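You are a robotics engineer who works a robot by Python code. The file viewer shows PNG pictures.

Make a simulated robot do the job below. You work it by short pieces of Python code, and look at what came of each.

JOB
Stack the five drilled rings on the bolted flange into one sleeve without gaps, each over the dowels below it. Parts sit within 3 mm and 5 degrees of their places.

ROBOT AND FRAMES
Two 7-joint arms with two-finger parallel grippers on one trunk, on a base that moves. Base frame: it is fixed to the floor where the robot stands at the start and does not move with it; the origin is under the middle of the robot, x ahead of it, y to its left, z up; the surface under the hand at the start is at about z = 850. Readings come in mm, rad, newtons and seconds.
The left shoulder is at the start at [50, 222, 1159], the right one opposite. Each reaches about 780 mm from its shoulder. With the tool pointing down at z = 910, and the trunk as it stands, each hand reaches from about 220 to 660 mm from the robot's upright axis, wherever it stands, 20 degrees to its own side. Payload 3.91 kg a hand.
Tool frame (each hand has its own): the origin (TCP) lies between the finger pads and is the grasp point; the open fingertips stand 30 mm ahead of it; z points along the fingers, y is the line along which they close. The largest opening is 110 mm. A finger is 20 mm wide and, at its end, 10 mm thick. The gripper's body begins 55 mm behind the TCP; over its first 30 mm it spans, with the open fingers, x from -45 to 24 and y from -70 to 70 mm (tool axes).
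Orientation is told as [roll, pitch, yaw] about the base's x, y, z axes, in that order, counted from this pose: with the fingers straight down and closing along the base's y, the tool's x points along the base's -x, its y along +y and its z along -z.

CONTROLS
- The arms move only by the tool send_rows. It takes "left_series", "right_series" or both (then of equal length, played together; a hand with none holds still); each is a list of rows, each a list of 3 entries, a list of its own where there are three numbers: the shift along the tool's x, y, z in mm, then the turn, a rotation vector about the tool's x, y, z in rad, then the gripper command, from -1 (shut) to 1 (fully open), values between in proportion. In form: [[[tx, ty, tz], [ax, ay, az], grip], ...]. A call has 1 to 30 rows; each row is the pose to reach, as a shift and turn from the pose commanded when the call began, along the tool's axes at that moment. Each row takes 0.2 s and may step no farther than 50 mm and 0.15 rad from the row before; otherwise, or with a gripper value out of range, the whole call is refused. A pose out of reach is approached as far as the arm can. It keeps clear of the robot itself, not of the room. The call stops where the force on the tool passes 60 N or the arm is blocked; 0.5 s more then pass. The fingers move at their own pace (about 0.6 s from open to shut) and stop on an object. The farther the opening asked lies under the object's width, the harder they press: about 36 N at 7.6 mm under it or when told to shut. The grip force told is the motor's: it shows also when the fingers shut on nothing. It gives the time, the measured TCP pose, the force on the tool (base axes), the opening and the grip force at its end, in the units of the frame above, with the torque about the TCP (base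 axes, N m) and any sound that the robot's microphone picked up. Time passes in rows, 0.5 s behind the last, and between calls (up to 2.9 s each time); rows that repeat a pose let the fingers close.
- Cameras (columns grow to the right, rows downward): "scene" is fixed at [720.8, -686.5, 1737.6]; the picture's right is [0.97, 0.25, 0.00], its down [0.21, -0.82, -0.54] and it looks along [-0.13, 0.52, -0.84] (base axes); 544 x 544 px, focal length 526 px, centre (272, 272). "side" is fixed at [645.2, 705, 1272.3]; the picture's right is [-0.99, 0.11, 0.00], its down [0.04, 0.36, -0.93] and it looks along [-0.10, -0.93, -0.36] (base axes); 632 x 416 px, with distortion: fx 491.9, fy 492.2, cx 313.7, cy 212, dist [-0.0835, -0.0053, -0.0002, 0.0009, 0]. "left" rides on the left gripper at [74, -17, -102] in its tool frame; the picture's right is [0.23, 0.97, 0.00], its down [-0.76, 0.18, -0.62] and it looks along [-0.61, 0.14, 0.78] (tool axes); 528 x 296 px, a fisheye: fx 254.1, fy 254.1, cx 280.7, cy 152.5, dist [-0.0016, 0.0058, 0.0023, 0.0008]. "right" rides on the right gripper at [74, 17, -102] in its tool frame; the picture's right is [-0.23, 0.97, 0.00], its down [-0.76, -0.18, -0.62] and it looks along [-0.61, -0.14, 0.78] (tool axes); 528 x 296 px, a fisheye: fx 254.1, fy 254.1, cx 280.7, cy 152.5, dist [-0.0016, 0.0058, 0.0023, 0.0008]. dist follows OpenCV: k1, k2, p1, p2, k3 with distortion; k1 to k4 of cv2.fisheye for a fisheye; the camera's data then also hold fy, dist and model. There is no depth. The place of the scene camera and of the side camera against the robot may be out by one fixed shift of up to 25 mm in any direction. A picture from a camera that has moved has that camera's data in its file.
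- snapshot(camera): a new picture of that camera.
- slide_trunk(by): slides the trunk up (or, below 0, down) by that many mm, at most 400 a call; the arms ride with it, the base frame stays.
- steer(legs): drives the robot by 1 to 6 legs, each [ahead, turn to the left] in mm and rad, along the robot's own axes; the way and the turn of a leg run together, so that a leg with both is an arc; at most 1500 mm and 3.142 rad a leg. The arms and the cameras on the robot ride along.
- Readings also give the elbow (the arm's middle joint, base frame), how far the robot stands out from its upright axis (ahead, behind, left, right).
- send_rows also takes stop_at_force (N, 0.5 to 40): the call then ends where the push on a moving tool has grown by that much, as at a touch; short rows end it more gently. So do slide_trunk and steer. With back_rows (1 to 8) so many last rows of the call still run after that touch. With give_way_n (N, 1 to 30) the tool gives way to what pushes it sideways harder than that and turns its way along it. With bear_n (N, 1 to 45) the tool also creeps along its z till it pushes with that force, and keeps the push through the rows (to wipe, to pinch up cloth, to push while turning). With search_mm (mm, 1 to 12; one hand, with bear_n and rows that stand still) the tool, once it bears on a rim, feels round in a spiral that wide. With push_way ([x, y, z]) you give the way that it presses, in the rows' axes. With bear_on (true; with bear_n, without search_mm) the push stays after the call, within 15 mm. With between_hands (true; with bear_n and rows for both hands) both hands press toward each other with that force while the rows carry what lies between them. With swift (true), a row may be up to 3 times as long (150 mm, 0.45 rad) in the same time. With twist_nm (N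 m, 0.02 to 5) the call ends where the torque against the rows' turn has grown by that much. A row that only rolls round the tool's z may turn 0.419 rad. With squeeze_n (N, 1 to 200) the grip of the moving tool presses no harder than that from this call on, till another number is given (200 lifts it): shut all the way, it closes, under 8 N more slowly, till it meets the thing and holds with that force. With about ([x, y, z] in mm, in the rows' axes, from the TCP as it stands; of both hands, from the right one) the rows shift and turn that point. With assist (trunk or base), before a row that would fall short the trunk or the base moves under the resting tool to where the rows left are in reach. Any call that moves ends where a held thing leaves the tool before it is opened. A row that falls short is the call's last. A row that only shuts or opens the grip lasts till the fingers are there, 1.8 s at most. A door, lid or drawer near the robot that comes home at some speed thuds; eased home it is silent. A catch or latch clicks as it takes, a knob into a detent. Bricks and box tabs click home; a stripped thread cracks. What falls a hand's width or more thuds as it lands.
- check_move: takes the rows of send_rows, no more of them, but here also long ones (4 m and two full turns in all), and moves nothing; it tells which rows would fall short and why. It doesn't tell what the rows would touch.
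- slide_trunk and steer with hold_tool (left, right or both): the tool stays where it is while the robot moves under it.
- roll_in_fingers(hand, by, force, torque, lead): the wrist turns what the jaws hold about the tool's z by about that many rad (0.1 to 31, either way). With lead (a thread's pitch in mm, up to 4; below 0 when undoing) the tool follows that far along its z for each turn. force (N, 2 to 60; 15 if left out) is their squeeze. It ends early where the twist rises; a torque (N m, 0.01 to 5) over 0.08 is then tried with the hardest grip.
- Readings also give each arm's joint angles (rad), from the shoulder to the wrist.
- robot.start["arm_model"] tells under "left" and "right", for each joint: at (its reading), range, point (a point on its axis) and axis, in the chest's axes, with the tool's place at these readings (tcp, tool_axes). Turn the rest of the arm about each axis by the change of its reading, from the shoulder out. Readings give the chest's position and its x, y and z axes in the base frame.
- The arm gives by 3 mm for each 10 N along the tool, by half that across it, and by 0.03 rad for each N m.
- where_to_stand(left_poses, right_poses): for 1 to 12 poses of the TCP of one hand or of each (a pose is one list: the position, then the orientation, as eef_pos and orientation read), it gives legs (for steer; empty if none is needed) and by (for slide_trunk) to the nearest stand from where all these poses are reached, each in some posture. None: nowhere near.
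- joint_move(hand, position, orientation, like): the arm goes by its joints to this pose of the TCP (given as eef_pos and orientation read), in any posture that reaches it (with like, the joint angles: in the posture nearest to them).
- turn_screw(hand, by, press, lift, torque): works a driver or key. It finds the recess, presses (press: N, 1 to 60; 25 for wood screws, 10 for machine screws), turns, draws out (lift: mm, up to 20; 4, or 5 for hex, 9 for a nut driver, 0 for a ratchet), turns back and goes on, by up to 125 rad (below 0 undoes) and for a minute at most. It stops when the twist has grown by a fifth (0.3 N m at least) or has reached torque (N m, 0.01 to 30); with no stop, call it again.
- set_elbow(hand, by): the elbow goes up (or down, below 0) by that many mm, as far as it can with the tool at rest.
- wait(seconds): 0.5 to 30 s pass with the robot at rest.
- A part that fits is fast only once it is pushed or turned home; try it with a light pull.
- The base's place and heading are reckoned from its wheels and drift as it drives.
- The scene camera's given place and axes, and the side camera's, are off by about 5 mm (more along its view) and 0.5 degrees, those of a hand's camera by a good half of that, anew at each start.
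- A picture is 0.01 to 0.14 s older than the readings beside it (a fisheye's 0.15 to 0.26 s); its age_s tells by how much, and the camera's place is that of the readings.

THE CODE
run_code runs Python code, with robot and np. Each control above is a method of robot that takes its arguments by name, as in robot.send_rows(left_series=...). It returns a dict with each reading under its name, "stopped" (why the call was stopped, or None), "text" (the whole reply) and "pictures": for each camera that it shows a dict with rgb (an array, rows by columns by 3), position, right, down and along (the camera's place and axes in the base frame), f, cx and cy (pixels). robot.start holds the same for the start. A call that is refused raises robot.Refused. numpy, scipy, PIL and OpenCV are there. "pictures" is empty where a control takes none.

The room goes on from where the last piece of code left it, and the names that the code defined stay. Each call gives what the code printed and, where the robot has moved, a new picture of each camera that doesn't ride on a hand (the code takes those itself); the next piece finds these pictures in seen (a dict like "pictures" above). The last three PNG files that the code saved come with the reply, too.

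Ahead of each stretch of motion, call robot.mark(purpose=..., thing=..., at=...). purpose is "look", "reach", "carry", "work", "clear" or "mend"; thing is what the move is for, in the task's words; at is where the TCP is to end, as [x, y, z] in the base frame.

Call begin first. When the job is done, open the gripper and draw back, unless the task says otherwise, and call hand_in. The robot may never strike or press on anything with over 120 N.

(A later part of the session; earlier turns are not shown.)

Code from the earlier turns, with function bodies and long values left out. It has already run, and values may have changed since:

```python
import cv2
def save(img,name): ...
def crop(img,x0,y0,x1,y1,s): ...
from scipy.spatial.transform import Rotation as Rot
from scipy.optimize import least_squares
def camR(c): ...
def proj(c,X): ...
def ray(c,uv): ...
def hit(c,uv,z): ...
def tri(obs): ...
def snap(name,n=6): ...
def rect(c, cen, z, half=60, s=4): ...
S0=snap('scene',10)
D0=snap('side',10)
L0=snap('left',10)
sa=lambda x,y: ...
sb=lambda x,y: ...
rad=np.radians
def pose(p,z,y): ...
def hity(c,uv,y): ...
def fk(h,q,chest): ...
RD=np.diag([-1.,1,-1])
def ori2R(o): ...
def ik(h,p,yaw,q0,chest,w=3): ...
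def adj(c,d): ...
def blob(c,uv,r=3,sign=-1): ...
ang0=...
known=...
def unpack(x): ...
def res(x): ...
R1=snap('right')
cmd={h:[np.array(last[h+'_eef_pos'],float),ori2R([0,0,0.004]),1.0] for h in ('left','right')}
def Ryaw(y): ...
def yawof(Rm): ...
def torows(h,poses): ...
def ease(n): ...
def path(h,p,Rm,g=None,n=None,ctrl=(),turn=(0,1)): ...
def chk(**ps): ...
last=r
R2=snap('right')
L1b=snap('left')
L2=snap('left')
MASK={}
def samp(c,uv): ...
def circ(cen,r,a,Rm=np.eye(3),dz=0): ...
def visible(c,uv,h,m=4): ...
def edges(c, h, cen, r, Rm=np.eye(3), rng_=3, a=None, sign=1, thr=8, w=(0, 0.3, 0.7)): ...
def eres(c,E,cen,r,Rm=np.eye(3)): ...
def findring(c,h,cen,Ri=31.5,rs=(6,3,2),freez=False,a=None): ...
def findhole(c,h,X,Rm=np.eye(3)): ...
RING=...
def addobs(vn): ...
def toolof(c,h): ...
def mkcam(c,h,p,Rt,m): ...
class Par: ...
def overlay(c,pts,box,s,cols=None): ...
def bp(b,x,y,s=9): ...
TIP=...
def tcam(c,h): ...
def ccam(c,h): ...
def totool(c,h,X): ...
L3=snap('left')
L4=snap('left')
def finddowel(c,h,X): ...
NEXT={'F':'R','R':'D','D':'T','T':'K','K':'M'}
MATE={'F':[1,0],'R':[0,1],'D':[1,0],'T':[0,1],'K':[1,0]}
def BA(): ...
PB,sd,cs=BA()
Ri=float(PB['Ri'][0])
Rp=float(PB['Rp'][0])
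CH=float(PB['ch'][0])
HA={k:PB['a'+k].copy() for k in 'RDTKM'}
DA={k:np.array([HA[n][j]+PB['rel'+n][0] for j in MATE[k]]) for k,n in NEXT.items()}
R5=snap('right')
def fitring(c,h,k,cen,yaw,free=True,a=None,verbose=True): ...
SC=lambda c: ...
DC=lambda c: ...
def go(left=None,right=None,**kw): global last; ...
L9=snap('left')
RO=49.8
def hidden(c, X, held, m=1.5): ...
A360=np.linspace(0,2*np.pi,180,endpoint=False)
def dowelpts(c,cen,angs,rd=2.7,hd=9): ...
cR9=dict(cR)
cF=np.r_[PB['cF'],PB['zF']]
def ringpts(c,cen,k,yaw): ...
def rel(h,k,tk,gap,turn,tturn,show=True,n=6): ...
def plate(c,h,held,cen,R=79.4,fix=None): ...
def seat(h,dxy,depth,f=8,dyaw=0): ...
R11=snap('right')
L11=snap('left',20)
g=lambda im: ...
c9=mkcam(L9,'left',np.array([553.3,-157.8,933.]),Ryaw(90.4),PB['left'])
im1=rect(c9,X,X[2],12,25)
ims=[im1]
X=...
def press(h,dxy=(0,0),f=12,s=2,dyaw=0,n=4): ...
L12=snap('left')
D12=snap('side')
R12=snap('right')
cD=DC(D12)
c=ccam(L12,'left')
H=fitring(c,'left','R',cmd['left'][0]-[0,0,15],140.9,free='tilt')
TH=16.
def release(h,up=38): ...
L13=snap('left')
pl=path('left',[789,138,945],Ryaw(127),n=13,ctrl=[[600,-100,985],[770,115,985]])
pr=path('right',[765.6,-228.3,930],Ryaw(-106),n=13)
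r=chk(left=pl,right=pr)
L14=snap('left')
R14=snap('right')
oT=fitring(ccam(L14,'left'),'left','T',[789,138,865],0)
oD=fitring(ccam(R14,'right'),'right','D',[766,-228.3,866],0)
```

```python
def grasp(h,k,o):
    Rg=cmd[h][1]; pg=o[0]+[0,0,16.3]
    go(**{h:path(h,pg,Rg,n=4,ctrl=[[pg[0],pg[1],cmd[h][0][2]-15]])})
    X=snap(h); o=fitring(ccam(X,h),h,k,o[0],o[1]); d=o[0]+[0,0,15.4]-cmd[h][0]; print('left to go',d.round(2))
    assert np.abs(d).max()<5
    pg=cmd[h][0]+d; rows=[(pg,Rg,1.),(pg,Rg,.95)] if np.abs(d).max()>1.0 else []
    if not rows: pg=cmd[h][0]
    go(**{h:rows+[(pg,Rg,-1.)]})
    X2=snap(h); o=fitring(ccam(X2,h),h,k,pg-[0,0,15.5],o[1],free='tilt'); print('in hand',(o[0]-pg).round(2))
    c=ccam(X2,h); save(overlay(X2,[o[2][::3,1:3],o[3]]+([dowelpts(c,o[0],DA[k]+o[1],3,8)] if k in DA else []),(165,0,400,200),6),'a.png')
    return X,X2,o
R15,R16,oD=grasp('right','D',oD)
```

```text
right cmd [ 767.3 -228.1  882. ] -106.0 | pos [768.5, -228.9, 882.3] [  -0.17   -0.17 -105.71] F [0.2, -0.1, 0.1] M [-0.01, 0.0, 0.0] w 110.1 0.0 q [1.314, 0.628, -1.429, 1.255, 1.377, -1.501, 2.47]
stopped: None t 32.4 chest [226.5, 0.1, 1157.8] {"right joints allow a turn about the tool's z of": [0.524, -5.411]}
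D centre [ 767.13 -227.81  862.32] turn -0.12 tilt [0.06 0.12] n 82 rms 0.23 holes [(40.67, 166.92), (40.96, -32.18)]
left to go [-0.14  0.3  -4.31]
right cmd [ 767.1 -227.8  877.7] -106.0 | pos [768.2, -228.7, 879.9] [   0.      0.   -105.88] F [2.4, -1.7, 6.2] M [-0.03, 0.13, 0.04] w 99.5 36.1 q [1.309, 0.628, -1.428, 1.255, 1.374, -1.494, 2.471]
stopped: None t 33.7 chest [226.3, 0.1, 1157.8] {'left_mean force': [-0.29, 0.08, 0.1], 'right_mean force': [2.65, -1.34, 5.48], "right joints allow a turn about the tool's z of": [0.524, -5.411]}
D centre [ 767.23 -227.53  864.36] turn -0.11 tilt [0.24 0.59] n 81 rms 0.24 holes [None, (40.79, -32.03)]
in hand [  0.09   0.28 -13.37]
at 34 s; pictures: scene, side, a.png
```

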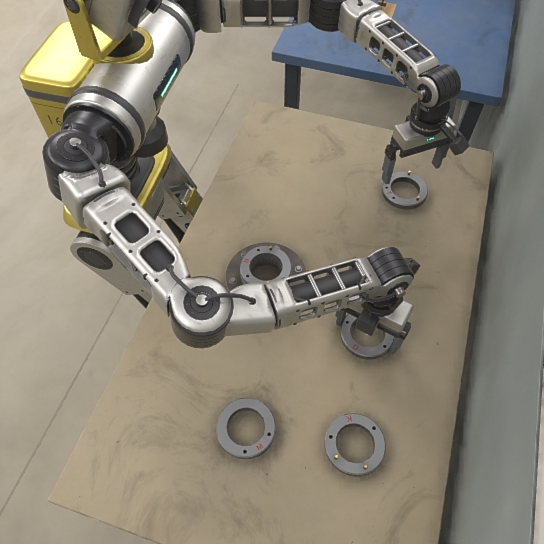

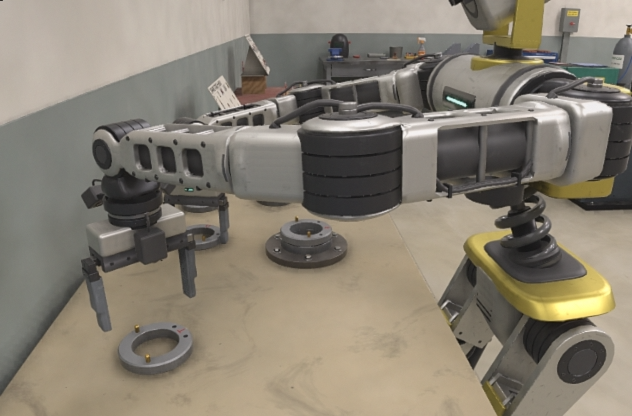

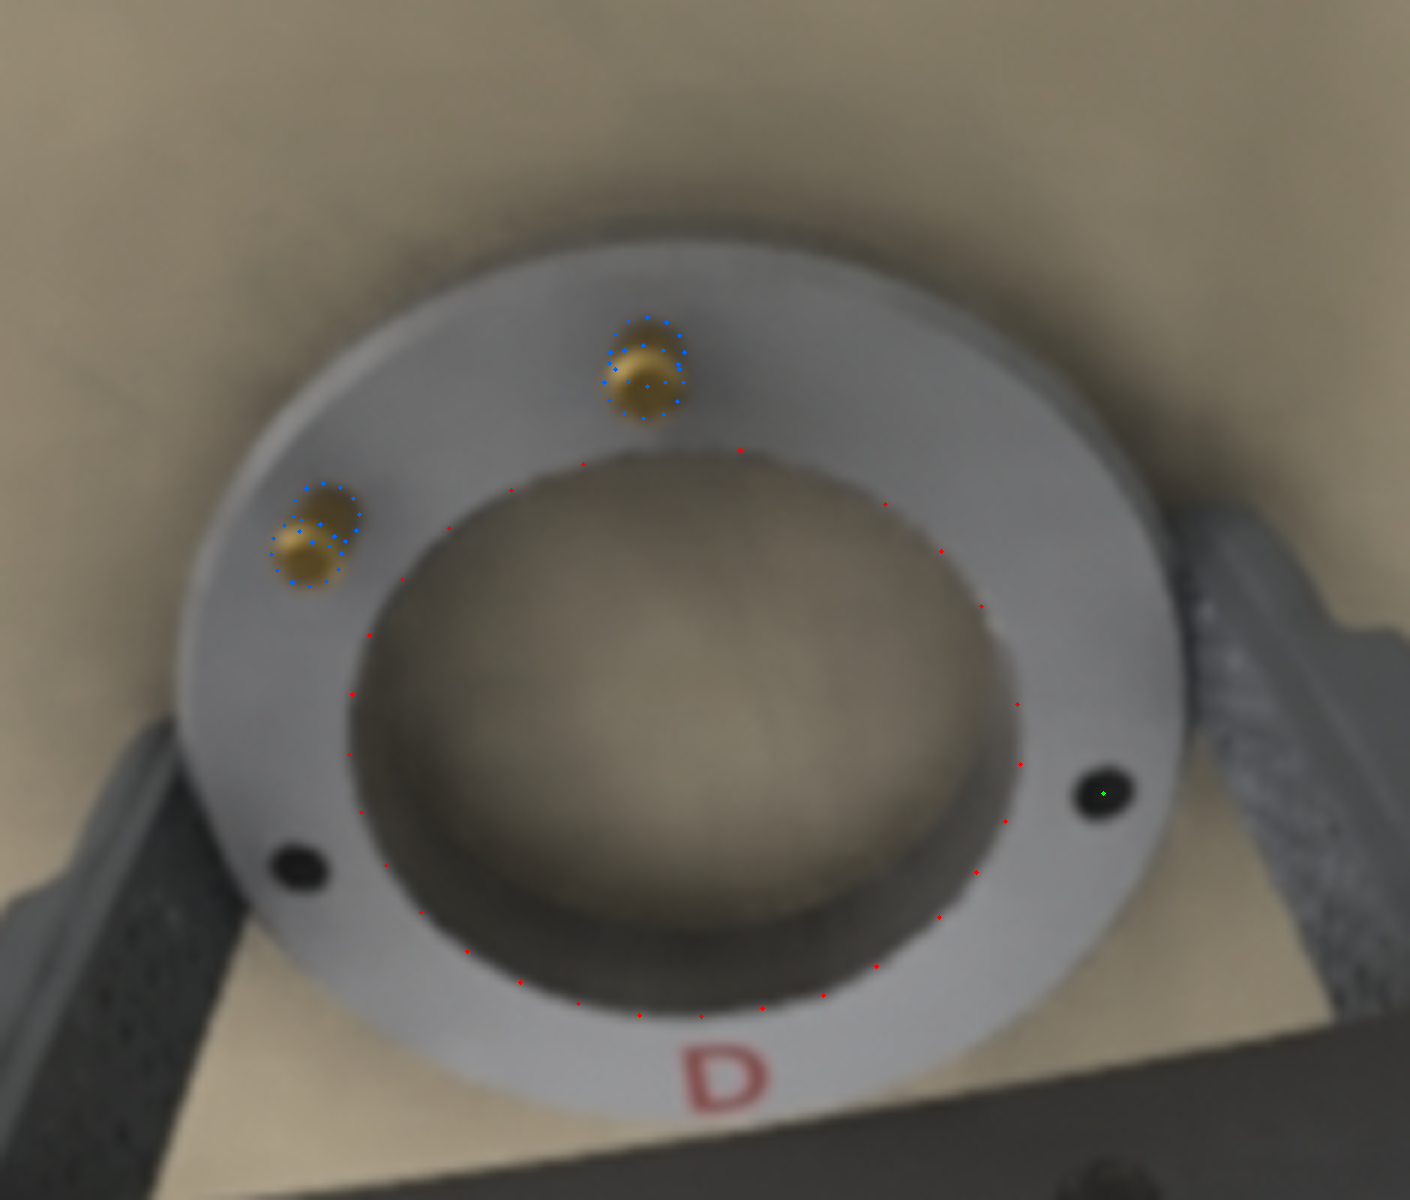

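```python
L16=snap('left'); print(L16['age_s'],R15['age_s'])
oT=fitring(ccam(L16,'left'),'left','T',[789,138,865],0)
def visible(c,uv,h,m=4):
    H,W=c['fl'].shape[:2]; ok=(uv[...,0]>m)&(uv[...,0]<W-1-m)&(uv[...,1]>m)&(uv[...,1]<H-1-m)
    if h in MASK: ok&=MASK[h][np.clip(uv[...,1].astype(int),0,H-1),np.clip(uv[...,0].astype(int),0,W-1)]==0
    return ok
for k in RING: RING[k]=list(np.r_[PB['c'+k],PB['zF' if k=='F' else 'z']])
g_=lambda X,h:mkcam(X,h,*toolof(X,h),PB[h])
views={'S0':(S0,'S',cs['S0'],'FRDTKM'),'D0':(D0,'D',cs['D0'],'FRDT'),'L0':(L0,'left',cs['L0'],'RM')}
for vn,X,h,ks in [('L1',L1b,'left','RTDK'),('xL2',L2,'left','R'),('xL3',L3,'left','R'),('L4',L4,'left','R'),('L16',L16,'left','T'),('xR1',R1,'right','FM'),('xR2',R2,'right','FDK'),('R5',R5,'right','FDK'),('xR14',R14,'right','D'),('xR15',R15,'right','D'),('R16',R16,'right','D')]: views[vn]=(X,h,g_(X,h),ks)
OBS=[]
for vn in views: addobs(vn)
DOB=[]
for vn,k,_,_ in OBS:
    if k=='M': continue
    h=views[vn][1]; cg=views[vn][2]; cen,r_=findring(cg,h,RING[k],Ri,rs=(6,3,2) if h in MASK else (2,2))[:2]
    for i,a in enumerate(DA[k]):
        d=finddowel(cg,h,circ(cen+[0,0,.8],41*r_/Ri,rad(a))[0])
        if d is not None: DOB.append((vn,k,i,*d))
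def BA():
    P_=Par(); P_.add('com',[0,0,0],15); P_.add('odo',[0,0,0,0,0,0],[3,3,.3,.0005,.0005,.004]); P_.add('tip',[10,55],[.5,.6])
    for h in 'SD': P_.add(h,np.zeros(6),[5]*3+[.007]*3)
    for h in MASK: P_.add(h,np.zeros(6),[2.5]*3+[.004]*3)
    for h in ['S','D','left','right']: P_.add('b'+h,0,.2)
    for vn,v in views.items():
        if v[1] in MASK: P_.add(vn,np.zeros(6),[4]*3+[.008]*3 if vn[0]=='x' else [.8]*3+[.0015]*3)
    for k in RING: P_.add('c'+k,RING[k][:2],20)
    for k in 'RDTKM': P_.add('a'+k,ang0[k][0],5)
    for k,n in NEXT.items(): P_.add('rel'+n,(ang0[k][1][0]-ang0[n][0][MATE[k][0]]+180)%360-180,5)
    P_.add('z',867,10); P_.add('zF',882,10); P_.add('Ri',32,2); P_.add('Rp',41,.3); P_.add('ch',.8,.5); P_.add('hd',4.5,1.5)
    def cams(p):
        o={}
        for vn,(c,h,_,_) in views.items():
            if h in MASK:
                t,Rt=toolof(c,h); t=t+p[vn][:3]; Rt=Rot.from_rotvec(p[vn][3:]).as_matrix()@Rt
                if vn=='L0': Ro=Rot.from_rotvec(p['odo'][3:]).as_matrix(); t=Ro@t+p['odo'][:3]; Rt=Ro@Rt
                o[vn]=mkcam(c,h,t,Rt,p[h])
            else: o[vn]=adj(c,p[h]+np.r_[p['com'],0,0,0])
        return o
    def f(p):
        cs=cams(p); r=[]; C=lambda k:np.r_[p['c'+k],p['zF' if k=='F' else 'z']]
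        for vn,k,E,hs in OBS:
            cen=C(k); c=cs[vn]
            e=np.maximum(eres(c,E[::2],cen-[0,0,p['ch'][0]],p['Ri'][0]),eres(c,E[::2],cen,p['Ri'][0]+p['ch'][0]))
            r.append((e-p['b'+views[vn][1]])/.35)
            for a,u in zip(p.get('a'+k,[]),hs):
                if u is not None: r.append((proj(c,circ(cen,p['Rp'][0],rad(a))[0])-u)/.15)
        for vn,k,i,u,W in DOB:
            n=NEXT[k]; r.append(W@(proj(cs[vn],circ(C(k),p['Rp'][0],rad(p['a'+n][MATE[k][i]]+p['rel'+n][0]),dz=p['hd'][0])[0])-u))
        Ro=Rot.from_rotvec(p['odo'][3:]).as_matrix()
        for cn,X,uv in known: r.append((proj(cs[cn+'0'],Ro@np.array(X)+p['odo'][:3])-uv)/.8)
        for h in MASK:
            c=mkcam(L0,h,np.zeros(3),np.eye(3),p[h])
            for sg,u in TIP[h]: r.append((proj(c,np.r_[np.array(sg)*p['tip'],30])-u)/.5)
        r.append([(toolof(R16,'right')[0][2]+p['R16'][2]-p['z'][0]-14)/.3])
        return np.concatenate(r)
    p,sd,o=P_.solve(f,loss='soft_l1',f_scale=2,max_nfev=12); print('rms',np.sqrt(np.mean(o.fun**2)))
    return p,sd,cams(p)
PB_old=PB; PB2,sd,cs2=BA()
for k in PB2: print(k,PB2[k].round(4),sd[k].round(4))
```

```text
0.18 0.223
T centre [786.99 139.92 865.78] turn 0.83 tilt [0.07 0.06] n 90 rms 0.19 holes [(40.6, -164.64), (40.78, -119.64)]
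S0 F [ 553.7 -158.4  880.6] 31.79 90 0.09 []
S0 R [612.4 130.9 866.7] 31.88 89 0.12 [(41.6, 86.1), (40.78, -12.98)]
S0 D [ 767.4 -229.7  866.7] 31.93 90 0.11 [(40.65, 167.23), (40.81, -31.8)]
S0 T [790.6 137.5 866.7] 31.79 89 0.14 [(40.82, -166.43), (40.52, -120.78)]
S0 K [ 781.2 -435.5  866.7] 32.02 90 0.17 [(40.74, -179.36), (41.1, 51.15)]
S0 M [ 600.1 -455.6  866.7] 31.99 90 0.12 [(40.82, -3.39), (40.84, -75.75)]
D0 F [ 553.8 -156.4  880.6] 31.56 83 0.12 []
D0 R [612.3 132.7 866.7] 31.78 90 0.12 [(40.13, 86.1), (41.23, -14.99)]
D0 D [ 767.2 -227.5  866.7] 31.49 76 0.15 [(40.2, 169.34), (42.23, -33.64)]
D0 T [790.3 139.1 866.7] 31.8 77 0.19 [(40.84, -164.25), (41.46, -119.56)]
L0 R [611.6 131.5 866.7] 31.77 87 0.14 [(41.32, 85.16), (42.09, -12.91)]
L0 M [ 599.3 -454.2  866.7] 31.35 76 0.11 [(41.86, -5.33), None]
L1 R [614.  131.9 866.7] 31.95 90 0.11 [(41.03, 85.77), (41.21, -13.61)]
L1 T [792.  138.4 866.7] 31.94 88 0.16 [(40.24, -165.7), (40.47, -119.55)]
L1 D [ 768.6 -227.9  866.7] 31.77 73 0.11 [(40.27, 167.64), (41.98, -33.18)]
L1 K [ 782.  -432.5  866.7] 31.18 59 0.19 [(40.1, -177.26), None]
xL2 R [610.4 133.  866.7] 31.56 88 0.22 [(40.3, 85.61), (40.94, -13.9)]
xL3 R [610.4 133.5 866.7] 31.27 82 0.25 [(39.88, 85.69), (40.69, -14.2)]
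L4 R [610.6 133.7 866.7] 31.38 80 0.26 [(40.02, 85.64), (40.81, -14.24)]
L16 T [787.7 138.6 866.7] 31.65 90 0.17 [(40.38, -165.61), (40.34, -120.7)]
xR1 F [ 552.2 -159.1  880.6] 31.72 56 0.14 []
xR1 M [ 598.6 -454.9  866.7] 31.56 90 0.16 [(41.24, -4.29), (41.65, -75.06)]
xR2 F [ 552.7 -158.4  880.6] 31.83 90 0.1 []
xR2 D [ 767.7 -231.8  866.7] 32.31 90 0.13 [(41.42, 167.51), (41.67, -32.99)]
xR2 K [ 780.3 -442.7  866.7] 32.59 43 0.09 [None, (41.55, 50.55)]
R5 F [ 552.8 -157.9  880.6] 31.56 90 0.11 []
R5 D [ 766.1 -227.8  866.7] 31.63 90 0.13 [(40.72, 168.13), (40.7, -32.36)]
R5 K [ 780.1 -431.7  866.7] 31.53 52 0.19 [(40.67, -177.65), (40.32, 50.34)]
xR14 D [ 768.8 -229.7  866.7] 31.57 90 0.19 [(40.5, 168.12), (40.48, -32.5)]
xR15 D [ 767.6 -228.   866.7] 31.05 83 0.24 [(39.78, 167.95), (39.9, -32.47)]
R16 D [ 767.4 -228.4  866.7] 31.69 78 0.22 [None, (40.71, -32.48)]
rms 0.754494854556572
com [-3.1458 -0.6821 -0.3628] [3.819  3.706  3.7484]
odo [2.5979 0.099  0.1346 0.0001 0.0005 0.0002] [1.055  1.3761 0.2975 0.0005 0.0006 0.0018]
tip [ 9.5407 55.0966] [0.1714 0.3074]
S [-4.2707 -2.0154  2.0587 -0.0004  0.0046  0.0088] [3.9936 3.8365 3.6192 0.0014 0.0014 0.0015]
D [-2.7142  3.6148 -1.3552  0.0004  0.0004 -0.0045] [3.9268 3.8837 3.5909 0.0007 0.001  0.0016]
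left [-1.0346  0.8048 -0.0612 -0.0018 -0.0017  0.0004] [0.5799 0.4904 0.7527 0.0012 0.0018 0.0018]
right [ 0.8335  0.712  -2.6098 -0.0006  0.0013 -0.002 ] [0.4444 0.4292 0.6568 0.0017 0.0019 0.0019]
bS [-0.0772] [0.0363]
bD [-0.1084] [0.0394]
bleft [-0.0489] [0.0402]
bright [-0.2475] [0.0485]
L0 [ 1.0701  0.5902  0.777   0.0001 -0.0025  0.0002] [0.7455 0.7591 0.7073 0.0012 0.0019 0.0013]
L1 [-0.1858  1.432   0.0181  0.0003  0.0002 -0.003 ] [0.6523 0.6307 0.5281 0.0011 0.0014 0.0015]
xL2 [ 2.5052 -0.6647 -0.2814 -0.0058 -0.016  -0.0035] [0.8725 0.7469 0.5517 0.0055 0.0063 0.0027]
xL3 [ 3.0736 -0.7979  0.7494 -0.0012 -0.004  -0.003 ] [0.7557 0.6315 0.5203 0.0039 0.004  0.0024]
L4 [ 3.095  -1.1282  0.4552 -0.0001 -0.0002 -0.0012] [0.7524 0.6265 0.4968 0.0014 0.0014 0.0015]
L16 [-0.4193 -0.7995  0.1881 -0.0025  0.0007 -0.0003] [0.6905 0.6727 0.4786 0.0021 0.0015 0.0014]
xR1 [ 0.0276  1.3688  2.1975 -0.0007 -0.0023 -0.0002] [1.036  0.8257 0.7838 0.0026 0.0047 0.0019]
xR2 [ 0.125   0.5501 -2.5179  0.0142  0.0042  0.006 ] [0.7522 0.6506 0.8363 0.0029 0.003  0.0017]
R5 [ 1.4505  0.4361  2.8402  0.0008 -0.0006 -0.0027] [0.634  0.5337 0.7895 0.0014 0.0014 0.0016]
xR14 [-0.266   1.5257  2.9613  0.0101  0.0018 -0.0029] [0.6695 0.6161 0.7814 0.0058 0.0046 0.0028]
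xR15 [ 1.5147  1.4882  4.5871 -0.0025 -0.0015 -0.0001] [0.6111 0.5244 0.7654 0.0043 0.0036 0.0028]
R16 [ 0.9717  0.4225  2.01   -0.0003 -0.0016 -0.0002] [0.602  0.5173 0.7484 0.0014 0.0016 0.0014]
cF [ 554.0643 -158.5186] [0.6294 0.5886]
cR [611.615  131.3567] [0.5625 0.5505]
cD [ 766.8433 -229.1712] [0.5875 0.595 ]
cT [789.7831 138.1661] [0.5532 0.5544]
cK [ 780.785  -434.1231] [0.8081 0.8875]
cM [ 600.7241 -454.1743] [0.8806 0.9272]
aR [ 86.3908 -13.7251] [0.1527 0.1508]
aD [167.5977 327.8723] [0.1537 0.1399]
aT [194.784  239.7404] [0.1956 0.1854]
aK [180.955  50.97 ] [0.255  0.2219]
aM [ -3.5303 -75.3876] [0.2781 0.2614]
relR [140.4408] [0.3316]
relD [-16.422] [0.1746]
relT [-129.8349] [0.2131]
relK [-93.9083] [0.2559]
relM [-54.3258] [0.4698]
z [866.4268] [0.754]
zF [880.8333] [0.7373]
Ri [31.9546] [0.0858]
Rp [40.7218] [0.0859]
ch [0.7667] [0.0693]
hd [5.744] [0.2635]
at 34 s; pictures: none, as the robot has not moved
```

```python
def solve(s,f,**kw):
    x0=np.array(s.x); sd=np.array(s.sd); un=lambda z:{n:(x0+z*sd)[i] for n,i in s.i.items()}; z=np.zeros(len(x0)); F=lambda z:f(un(z))
    for it in range(6):
        r=F(z); J=np.stack([(F(z+1e-4*e)-r)/1e-4 for e in np.eye(len(z))],1); dz=np.zeros(len(z))
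        for j in range(8):
            w=np.ones(len(r)) if it==0 and j==0 else 1/np.sqrt(1+((r+J@dz)/2)**2)
            A=J.T@(w[:,None]*J)+np.eye(len(z)); dz=-np.linalg.solve(A,J.T@(w*r)+z)
        z=z+dz
        if np.abs(dz).max()<.01: break
    cov=np.sqrt(np.diag(np.linalg.inv(A)))*sd
    class O: fun=np.r_[F(z),z]
    print('iters',it); return un(z),{n:cov[i] for n,i in s.i.items()},O
Par.solve=solve
PB2,sd,cs2=BA()
for k in PB2: print(k,PB2[k].round(4),sd[k].round(4))
```

```text
iters 3
rms 0.49467584941243725
com [-9.2691  0.889   2.149 ] [3.5134 3.4949 3.6159]
odo [ 2.0019 -0.6024 -0.1795  0.0001  0.0002  0.0006] [0.8801 1.219  0.2791 0.0005 0.0005 0.0016]
tip [ 9.6599 55.8136] [0.1252 0.183 ]
S [-1.177  -2.0421  5.1955 -0.0043  0.0015  0.0091] [3.6193 3.5986 3.5212 0.0013 0.0014 0.0012]
D [ 0.1452  2.1389 -4.966  -0.0002 -0.0045 -0.0034] [3.6109 3.5953 3.5041 0.0006 0.0009 0.0013]
left [-2.2598  3.1459 -0.4656  0.0002 -0.0022  0.0031] [0.3503 0.2829 0.467  0.0011 0.0016 0.0014]
right [ 1.9934  1.5708 -5.1561 -0.002   0.0021 -0.0003] [0.3368 0.3492 0.3892 0.0016 0.0018 0.0016]
bS [-0.1429] [0.0342]
bD [-0.1923] [0.0367]
bleft [-0.1928] [0.0376]
bright [-0.2947] [0.0453]
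L0 [ 0.7124  0.7081  0.2919 -0.     -0.0008  0.0001] [0.5988 0.6631 0.6076 0.0011 0.0013 0.0013]
L1 [-1.6616  0.8638 -1.3285 -0.0008  0.0009 -0.0003] [0.5332 0.4518 0.47   0.0011 0.0013 0.0011]
xL2 [ 0.2779 -0.2181  0.2427 -0.004  -0.0057 -0.0009] [0.5998 0.6163 0.4838 0.0052 0.0051 0.0025]
xL3 [-0.0444 -0.3341  0.7739 -0.0006 -0.005  -0.0003] [0.4761 0.4725 0.4446 0.0037 0.0036 0.0022]
L4 [-0.0051 -0.656   0.4529 -0.0001 -0.0005  0.0001] [0.4695 0.4658 0.4217 0.0014 0.0014 0.0013]
L16 [ 1.2878 -0.9631  0.3626 -0.0005 -0.0003  0.0001] [0.5185 0.4999 0.4178 0.0015 0.0015 0.0014]
xR1 [-0.2738  0.8935  0.2527 -0.0042 -0.0057  0.0011] [0.8368 0.6894 0.473  0.0025 0.0045 0.0016]
xR2 [-0.2377  0.1791 -4.5962  0.0129  0.0092  0.0072] [0.6261 0.5979 0.5351 0.0027 0.0028 0.0013]
R5 [ 0.3233  0.1664  1.3411 -0.0002  0.0003 -0.0007] [0.4863 0.4891 0.4454 0.0013 0.0013 0.0012]
xR14 [-1.6764  1.935   1.4704  0.003  -0.0025  0.0005] [0.5363 0.5514 0.4659 0.0051 0.0043 0.0026]
xR15 [ 0.5882  1.4293  3.1582  0.0029 -0.0009  0.0011] [0.4708 0.4763 0.45   0.004  0.0033 0.0024]
R16 [ 0.0017  0.4704  0.4072 -0.0001 -0.0011  0.0003] [0.4611 0.4694 0.422  0.0014 0.0014 0.0013]
cF [ 552.9755 -157.8344] [0.4859 0.4833]
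cR [611.0766 131.6463] [0.4364 0.4355]
cD [ 766.816  -228.6653] [0.4521 0.4891]
cT [789.1452 138.4337] [0.4444 0.441 ]
cK [ 780.8582 -434.4402] [0.6343 0.73  ]
cM [ 599.8195 -454.9368] [0.6995 0.7568]
aR [ 86.2338 -13.7305] [0.1321 0.1324]
aD [167.5733 327.8165] [0.1374 0.1267]
aT [194.7061 239.7615] [0.1774 0.1676]
aK [181.1421  51.0421] [0.2447 0.2124]
aM [ -3.5366 -75.4101] [0.2692 0.2498]
relR [140.4889] [0.307]
relD [-16.4397] [0.1583]
relT [-129.6853] [0.1991]
relK [-94.107] [0.2465]
relM [-54.2396] [0.4593]
z [866.2773] [0.4568]
zF [880.2152] [0.4628]
Ri [32.1927] [0.0735]
Rp [40.9025] [0.071]
ch [0.6875] [0.0627]
hd [5.7954] [0.2551]
at 34 s; pictures: none, as the robot has not moved
```

```python
PB=PB2; cs=cs2
Ri=float(PB['Ri'][0]); Rp=float(PB['Rp'][0]); CH=float(PB['ch'][0]); HA={k:PB['a'+k].copy() for k in 'RDTKM'}
DA={k:np.array([HA[n][j]+PB['rel'+n][0] for j in MATE[k]]) for k,n in NEXT.items()}; cF=np.r_[PB['cF'],PB['zF']]
TURN={'F':0.}
for k,n in NEXT.items(): TURN[n]=TURN[k]+float(PB['rel'+n][0])
print(TURN)
for X,z in ((L12,15),(L13,52)):
    c=g_(X,'left'); H=fitring(c,'left','R',toolof(X,'left')[0]-[0,0,z],140.5); print('plate check',H[0]-plate(c,'left',H[0],H[0]-[0,0,16]))
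def ease(n):
    t=np.arange(1,n+1)/n; v=np.minimum(1,np.minimum((t+.1)/.3,((1-t+.35/n)/.35)**1.3)); return np.cumsum(v)/v.sum()
print(ease(6).round(3))
pt=np.array([553.3,-157.0,946.])
pr=path('right',pt,Ryaw(18.05),ctrl=[[765,-227,955],[590,-169,965]],turn=(.03,.99)); print(len(pr),[x[0].round().tolist() for x in pr]); r=chk(right=pr)
assert 'fall short' not in r['text']
robot.mark(purpose='carry',thing='drilled ring D',at=[553,-158,926])
go(right=pr)
R17=snap('right',10); c=g_(R17,'right'); tp=toolof(R17,'right'); print(tp[0],np.degrees(Rot.from_matrix(tp[1]@RD).as_euler('xyz')))
save(crop(R17['rgb'],170,0,400,200,6),'a.png')
```

```text
{'F': 0.0, 'R': 140.48893568887974, 'D': 124.04920385533018, 'T': -5.63606858183843, 'K': -99.74311803215322, 'M': -153.9826830377414}
R centre [ 550.67 -158.51  896.05] turn 140.52 tilt [-0.09 -0.12] n 76 rms 0.33 holes [(41.02, -133.25), (40.66, 126.86)]
plate check [ 0.0414239   0.35353799 15.88135977]
R centre [ 552.76 -157.71  896.27] turn 140.56 tilt [-0.09 -0.03] n 87 rms 0.24 holes [(41.01, -133.15), (40.92, 126.77)]
plate check [-0.27288014  0.40456832 15.1702714 ]
[0.195 0.415 0.635 0.855 0.979 1.   ]
21 [[766.0, -228.0, 885.0], [764.0, -227.0, 894.0], [759.0, -225.0, 904.0], [750.0, -222.0, 914.0], [738.0, -218.0, 924.0], [723.0, -213.0, 932.0], [707.0, -208.0, 939.0], [690.0, -202.0, 944.0], [671.0, -196.0, 948.0], [652.0, -190.0, 951.0], [634.0, -184.0, 953.0], [616.0, -178.0, 954.0], [599.0, -172.0, 954.0], [583.0, -167.0, 953.0], [572.0, -163.0, 952.0], [564.0, -161.0, 950.0], [559.0, -159.0, 948.0], [556.0, -158.0, 947.0], [554.0, -157.0, 946.0], [553.0, -157.0, 946.0], [553.0, -157.0, 946.0]]
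every row is in reach
right cmd [ 553.3 -157.   946. ] 18.05 | pos [554.1, -158.5, 945.9] [ 0.06  0.23 17.93] F [0.0, 0.6, -4.6] M [0.03, 0.02, 0.0] w 99.6 35.8 q [1.382, 0.874, -1.454, 2.269, 1.463, -1.628, 1.075]
stopped: None t 38.1 chest [226.7, 0.0, 1157.8] {"right joints allow a turn about the tool's z of": [1.92, -4.014]}
[ 554.11337612 -158.63032265  945.76296766] [ 0.03038809  0.17693332 18.01246169]
at 38 s; pictures: scene, side, a.png
```

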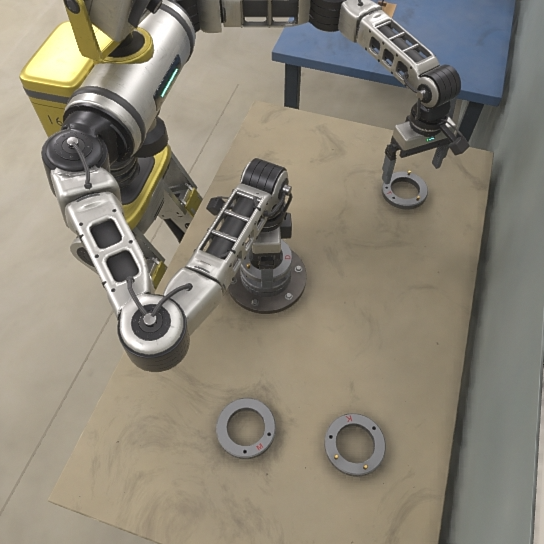

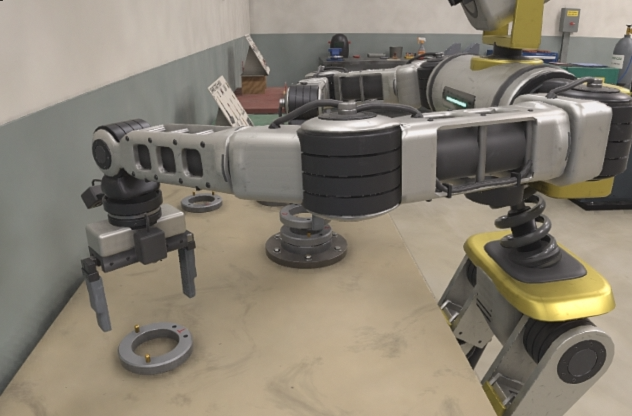

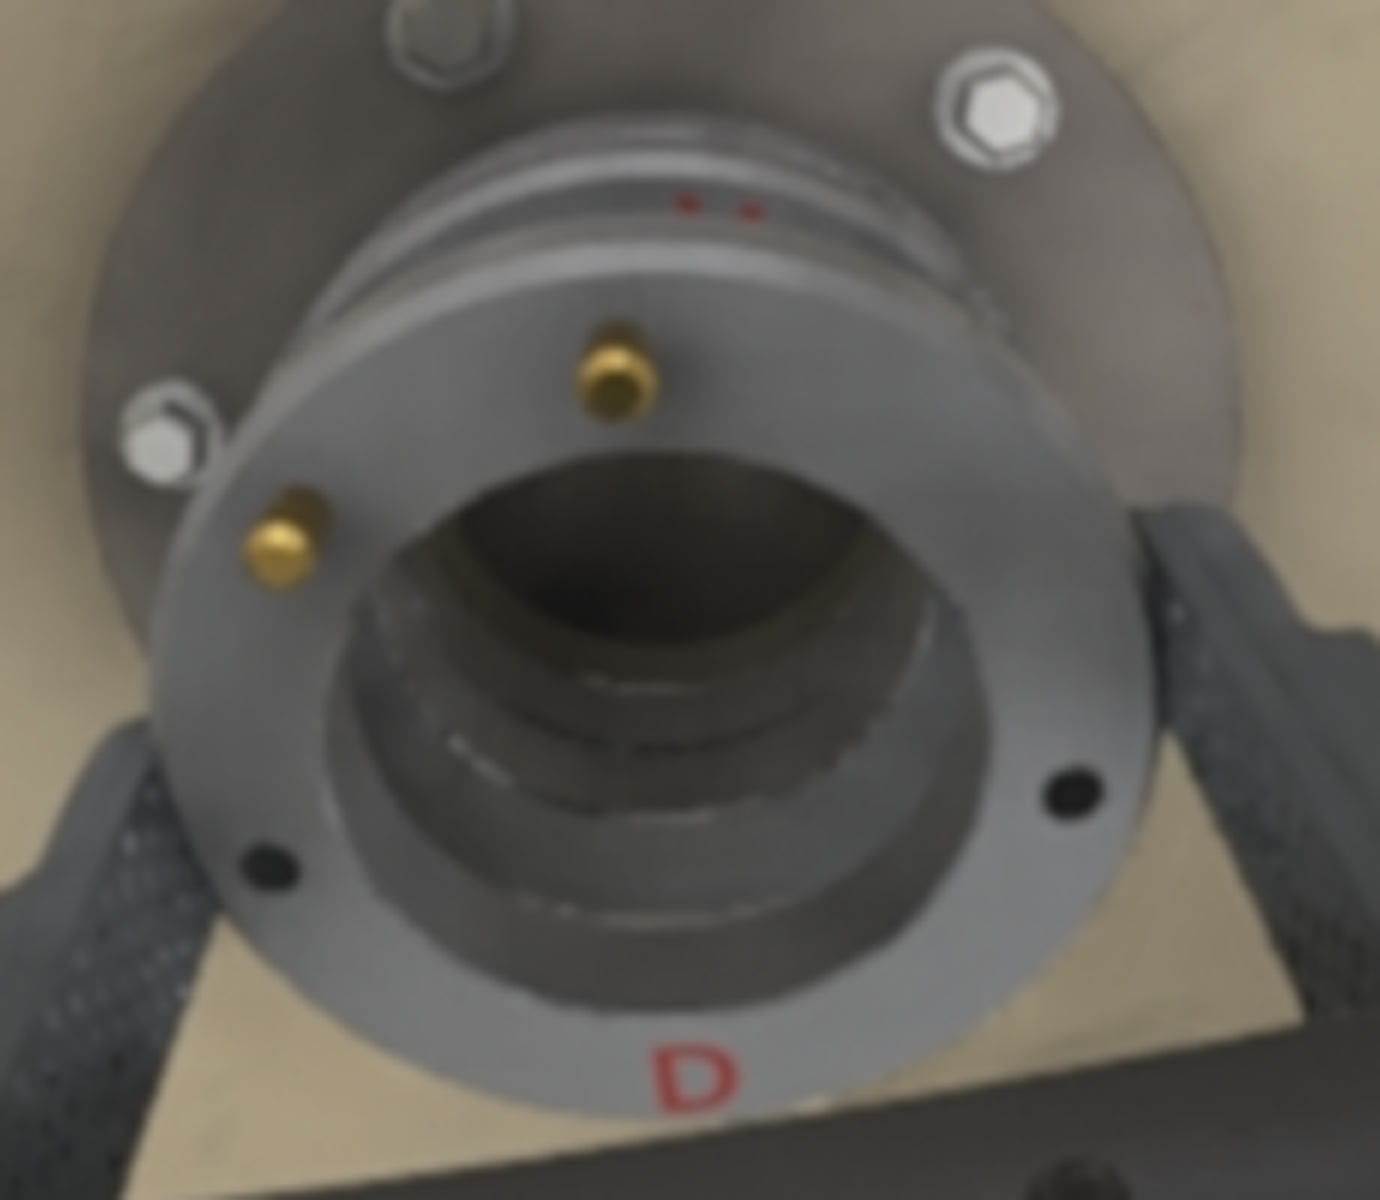

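```python
MASK['right'][120:160,205:230]=0
def inhand(X,h,k,turn):
    tp,tR=toolof(X,h); o=fitring(g_(X,h),h,k,tp-[0,0,14.5],turn); return tR.T@(o[0]-tp),o[1]-yawof(tR),o[3]
def measure(h,k,IH,nb,X=None):
    X=snap(h,10) if X is None else X; c=g_(X,h); tp,tR=toolof(X,h); Hc=tp+tR@IH[0]; turn=(IH[1]+yawof(tR)-TURN[k]+180)%360-180+TURN[k]
    o=fitring(c,h,k,Hc,turn,free='tilt'); print('hole shift px',np.round(np.array(o[3])-np.array(IH[2]),2).tolist() if len(o[3])==len(IH[2]) else '?','held',Hc.round(2),'turn error',round(turn-TURN[k],2))
    tg=cF+[0,0,TH*nb]; print('kinematic',(Hc-tg).round(2)); Es=[]
    def cf(cen,R,free,**kw):
        cen=cen.copy(); z0=cen[2]; sel=kw.pop('sel',lambda a:a)
        for rg in (4,2.5):
            a=sel(A360[~hidden(c,circ(cen,R,A360),Hc,2.5)]); E=edges(c,h,cen,R,a=a,rng_=rg,**kw)
            s=least_squares(lambda x:eres(c,E,np.r_[x[:2],x[2] if free else z0],R),cen,loss='cauchy',f_scale=.4); cen=np.r_[s.x[:2],s.x[2] if free else z0]
        Es.append(E[::2,1:3]); return cen
    for fr in (1,0): print('plate',fr,(Hc-cf(cF-[0,0,16],79.45,fr,thr=4,w=(.5,.5,0))-[0,0,16+TH*nb]).round(2))
    print('bore',(Hc-cf(tg-[0,0,CH],Ri-.15,0,thr=2)-[0,0,CH]).round(2),'bore chroma',(Hc-cf(tg-[0,0,CH/2],Ri+CH/2,0,thr=1,w=(-1,0,1))-[0,0,CH/2]).round(2))
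    S_=snap('scene'); D_=snap('side'); cS=SC(S_); cD=DC(D_)
    for nm,cc in (('S',cS),('D',cD)):
        o2=findring(cc,nm,Hc-[0,0,CH],Ri,rs=(1.5,1.2),a=A360 if nm=='S' else A360[np.sin(A360)<.2])
        if o2: print(nm,(o2[0]+[0,0,CH]-tg).round(2),round(o2[1],2),len(o2[2]))
    box=(165,0,400,200); tk=[a for a,b in NEXT.items() if b==k][0]
    save(overlay(X,[np.concatenate(Es[1:3]),np.r_[dowelpts(c,tg,DA[tk]+TURN[tk],3,8),proj(c,circ(tg,RO,A360[::3],dz=-1.6)),proj(c,circ(tg,Ri,A360[::3],dz=-CH))]],box,6),'a.png')
    save(np.hstack([overlay(S_,ringpts(cS,Hc,k,turn),(220,215,310,315),7),overlay(D_,ringpts(cD,Hc,k,turn),(260,170,350,270),7)]),'b.png')
    return X
IHD=inhand(R16,'right','D',0); print(IHD)
R17=measure('right','D',IHD,1)
```

```text
D centre [ 766.79 -229.11  865.93] turn 0.05 tilt [0.04 0.1 ] n 81 rms 0.21 holes [None, (40.9, -32.07)]
(array([ 0.26025479, -0.248614  , 13.64374592]), np.float64(105.8278870020165), [array([348.47228737, 131.78678051])])
D centre [ 554.5  -158.53  931.07] turn 123.47 tilt [ 0.05 -0.03] n 77 rms 0.24 holes [(41.16, -69.24), (40.87, 91.62)]
hole shift px ? held [ 553.9  -158.95  932.12] turn error -0.21
kinematic [ 0.92 -1.12 35.9 ]
plate 1 [ 1.99 -0.53 35.88]
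plate 0 [ 2.   -0.53 35.9 ]
bore [ 2.46 -0.38 35.9 ] bore chroma [ 3.24 -0.   35.9 ]
S [ 0.96  0.   35.9 ] 31.91 105
D [ 5.7   1.12 35.9 ] 26.52 46
at 38 s; pictures: a.png, b.png
```

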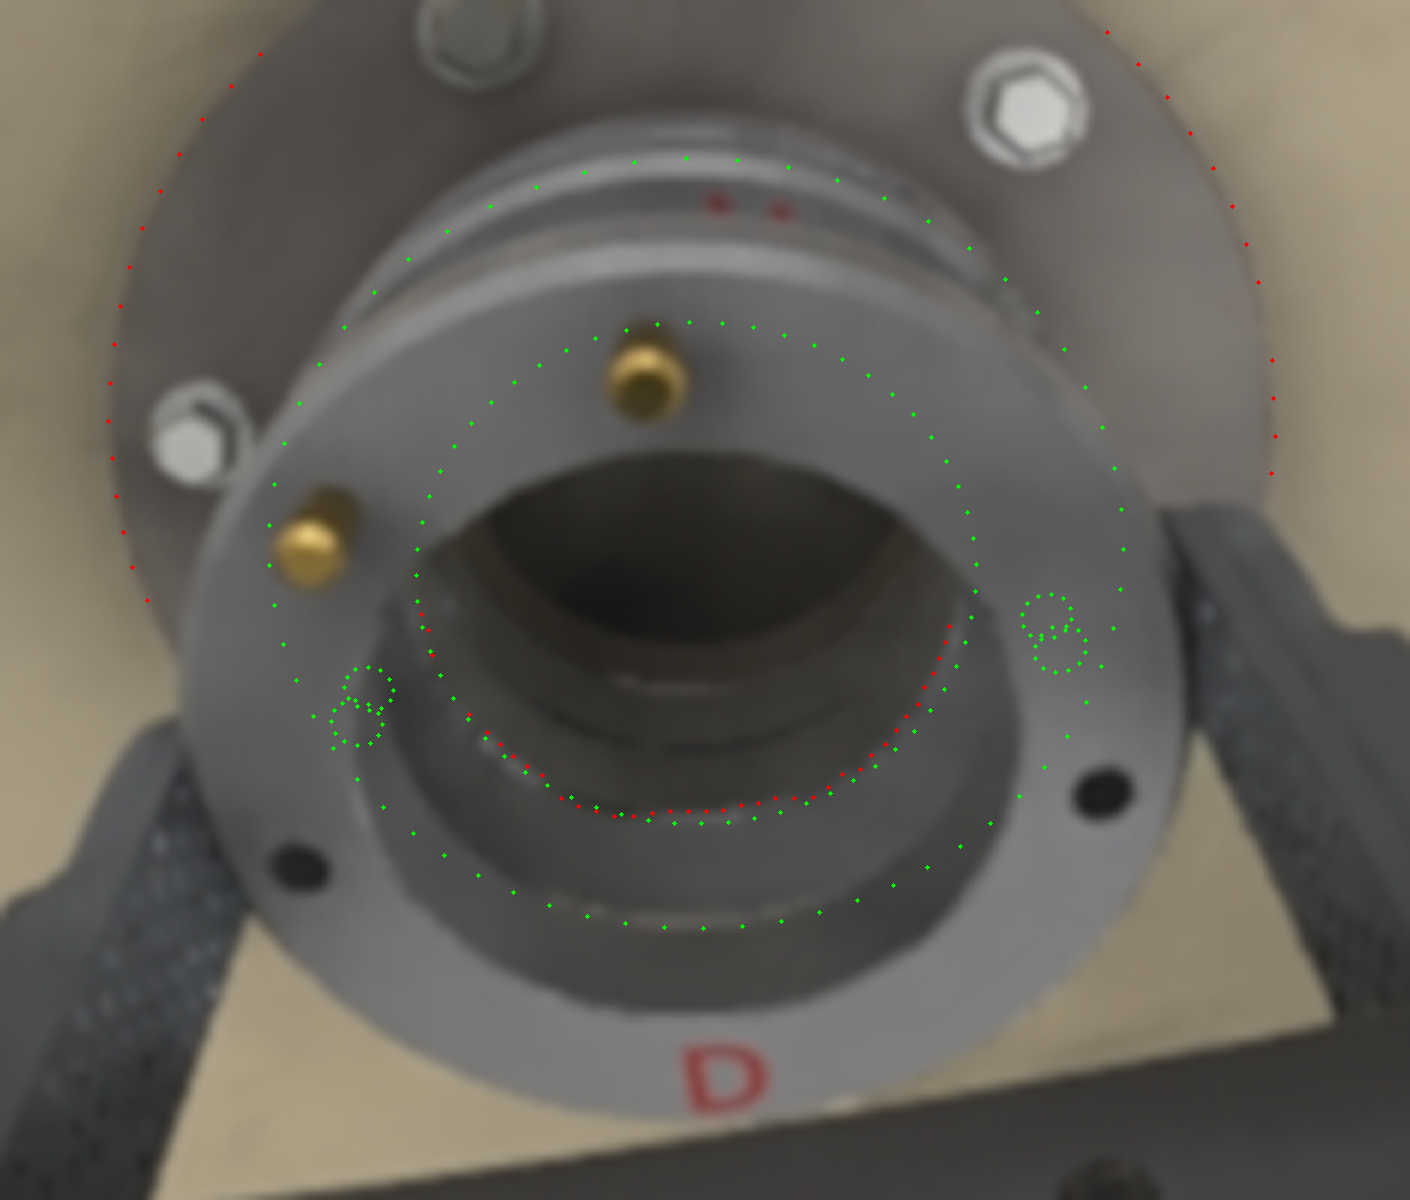

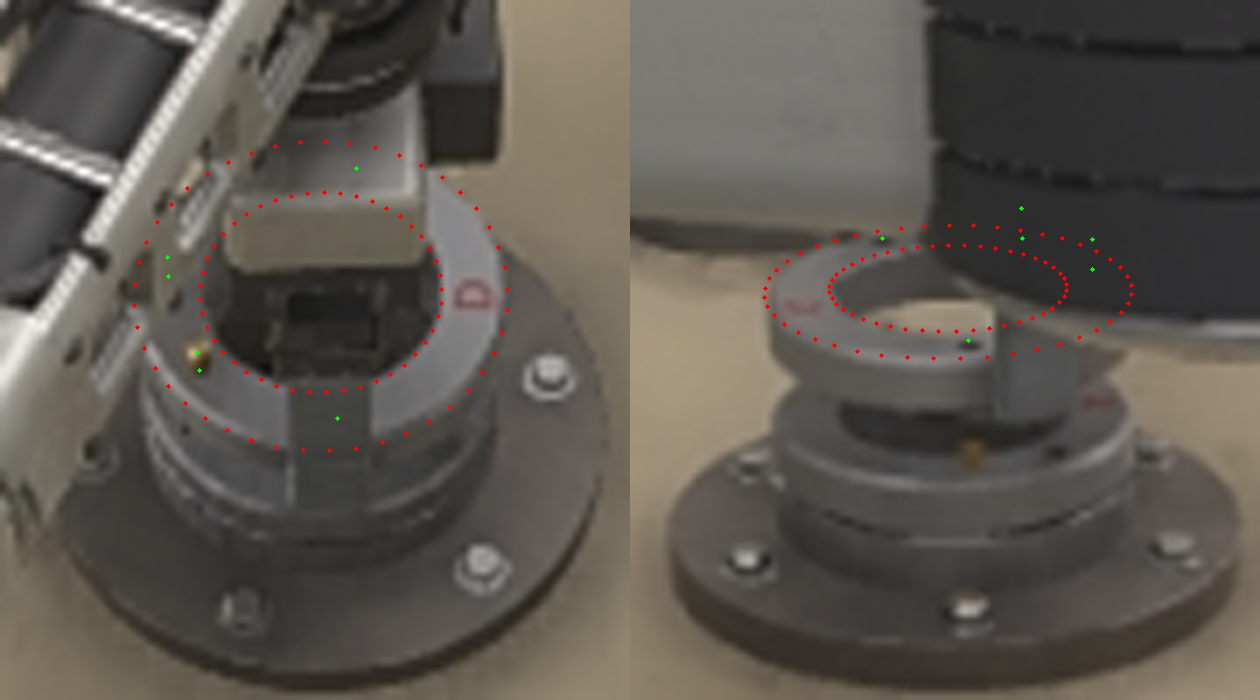

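```python
def nudge(h,d,dyaw=0,n=4):
    go(**{h:path(h,cmd[h][0]+d,Rot.from_rotvec([0,0,rad(dyaw)]).as_matrix()@cmd[h][1],n=n)})
nudge('right',[-1.3,.5,-8.5],.3)
R18=measure('right','D',IHD,1)
```

```text
right cmd [ 552.  -156.5  937.5] 18.35 | pos [551.5, -157.7, 937.5] [ 0.    0.23 18.45] F [0.4, -0.8, -5.8] M [-0.01, -0.01, 0.02] w 99.6 36.2 q [1.365, 0.873, -1.466, 2.267, 1.436, -1.614, 1.066]
stopped: None t 39.1 chest [226.7, -0.1, 1157.8] {"right joints allow a turn about the tool's z of": [1.92, -4.014]}
D centre [ 553.25 -156.9   922.79] turn 124.14 tilt [0.16 0.03] n 80 rms 0.23 holes [(41.17, -68.62), (40.92, 92.11)]
hole shift px ? held [ 552.69 -157.23  923.87] turn error 0.27
kinematic [-0.28  0.6  27.65]
plate 1 [ 0.24  0.23 28.33]
plate 0 [ 0.04  0.12 27.65]
bore [ 2.06  0.9  27.65] bore chroma [ 1.85  1.01 27.65]
S [ 0.39  0.94 27.65] 31.97 89
D [ 3.6   0.85 27.65] 28.13 44
at 39 s; pictures: scene, side, a.png, b.png
```

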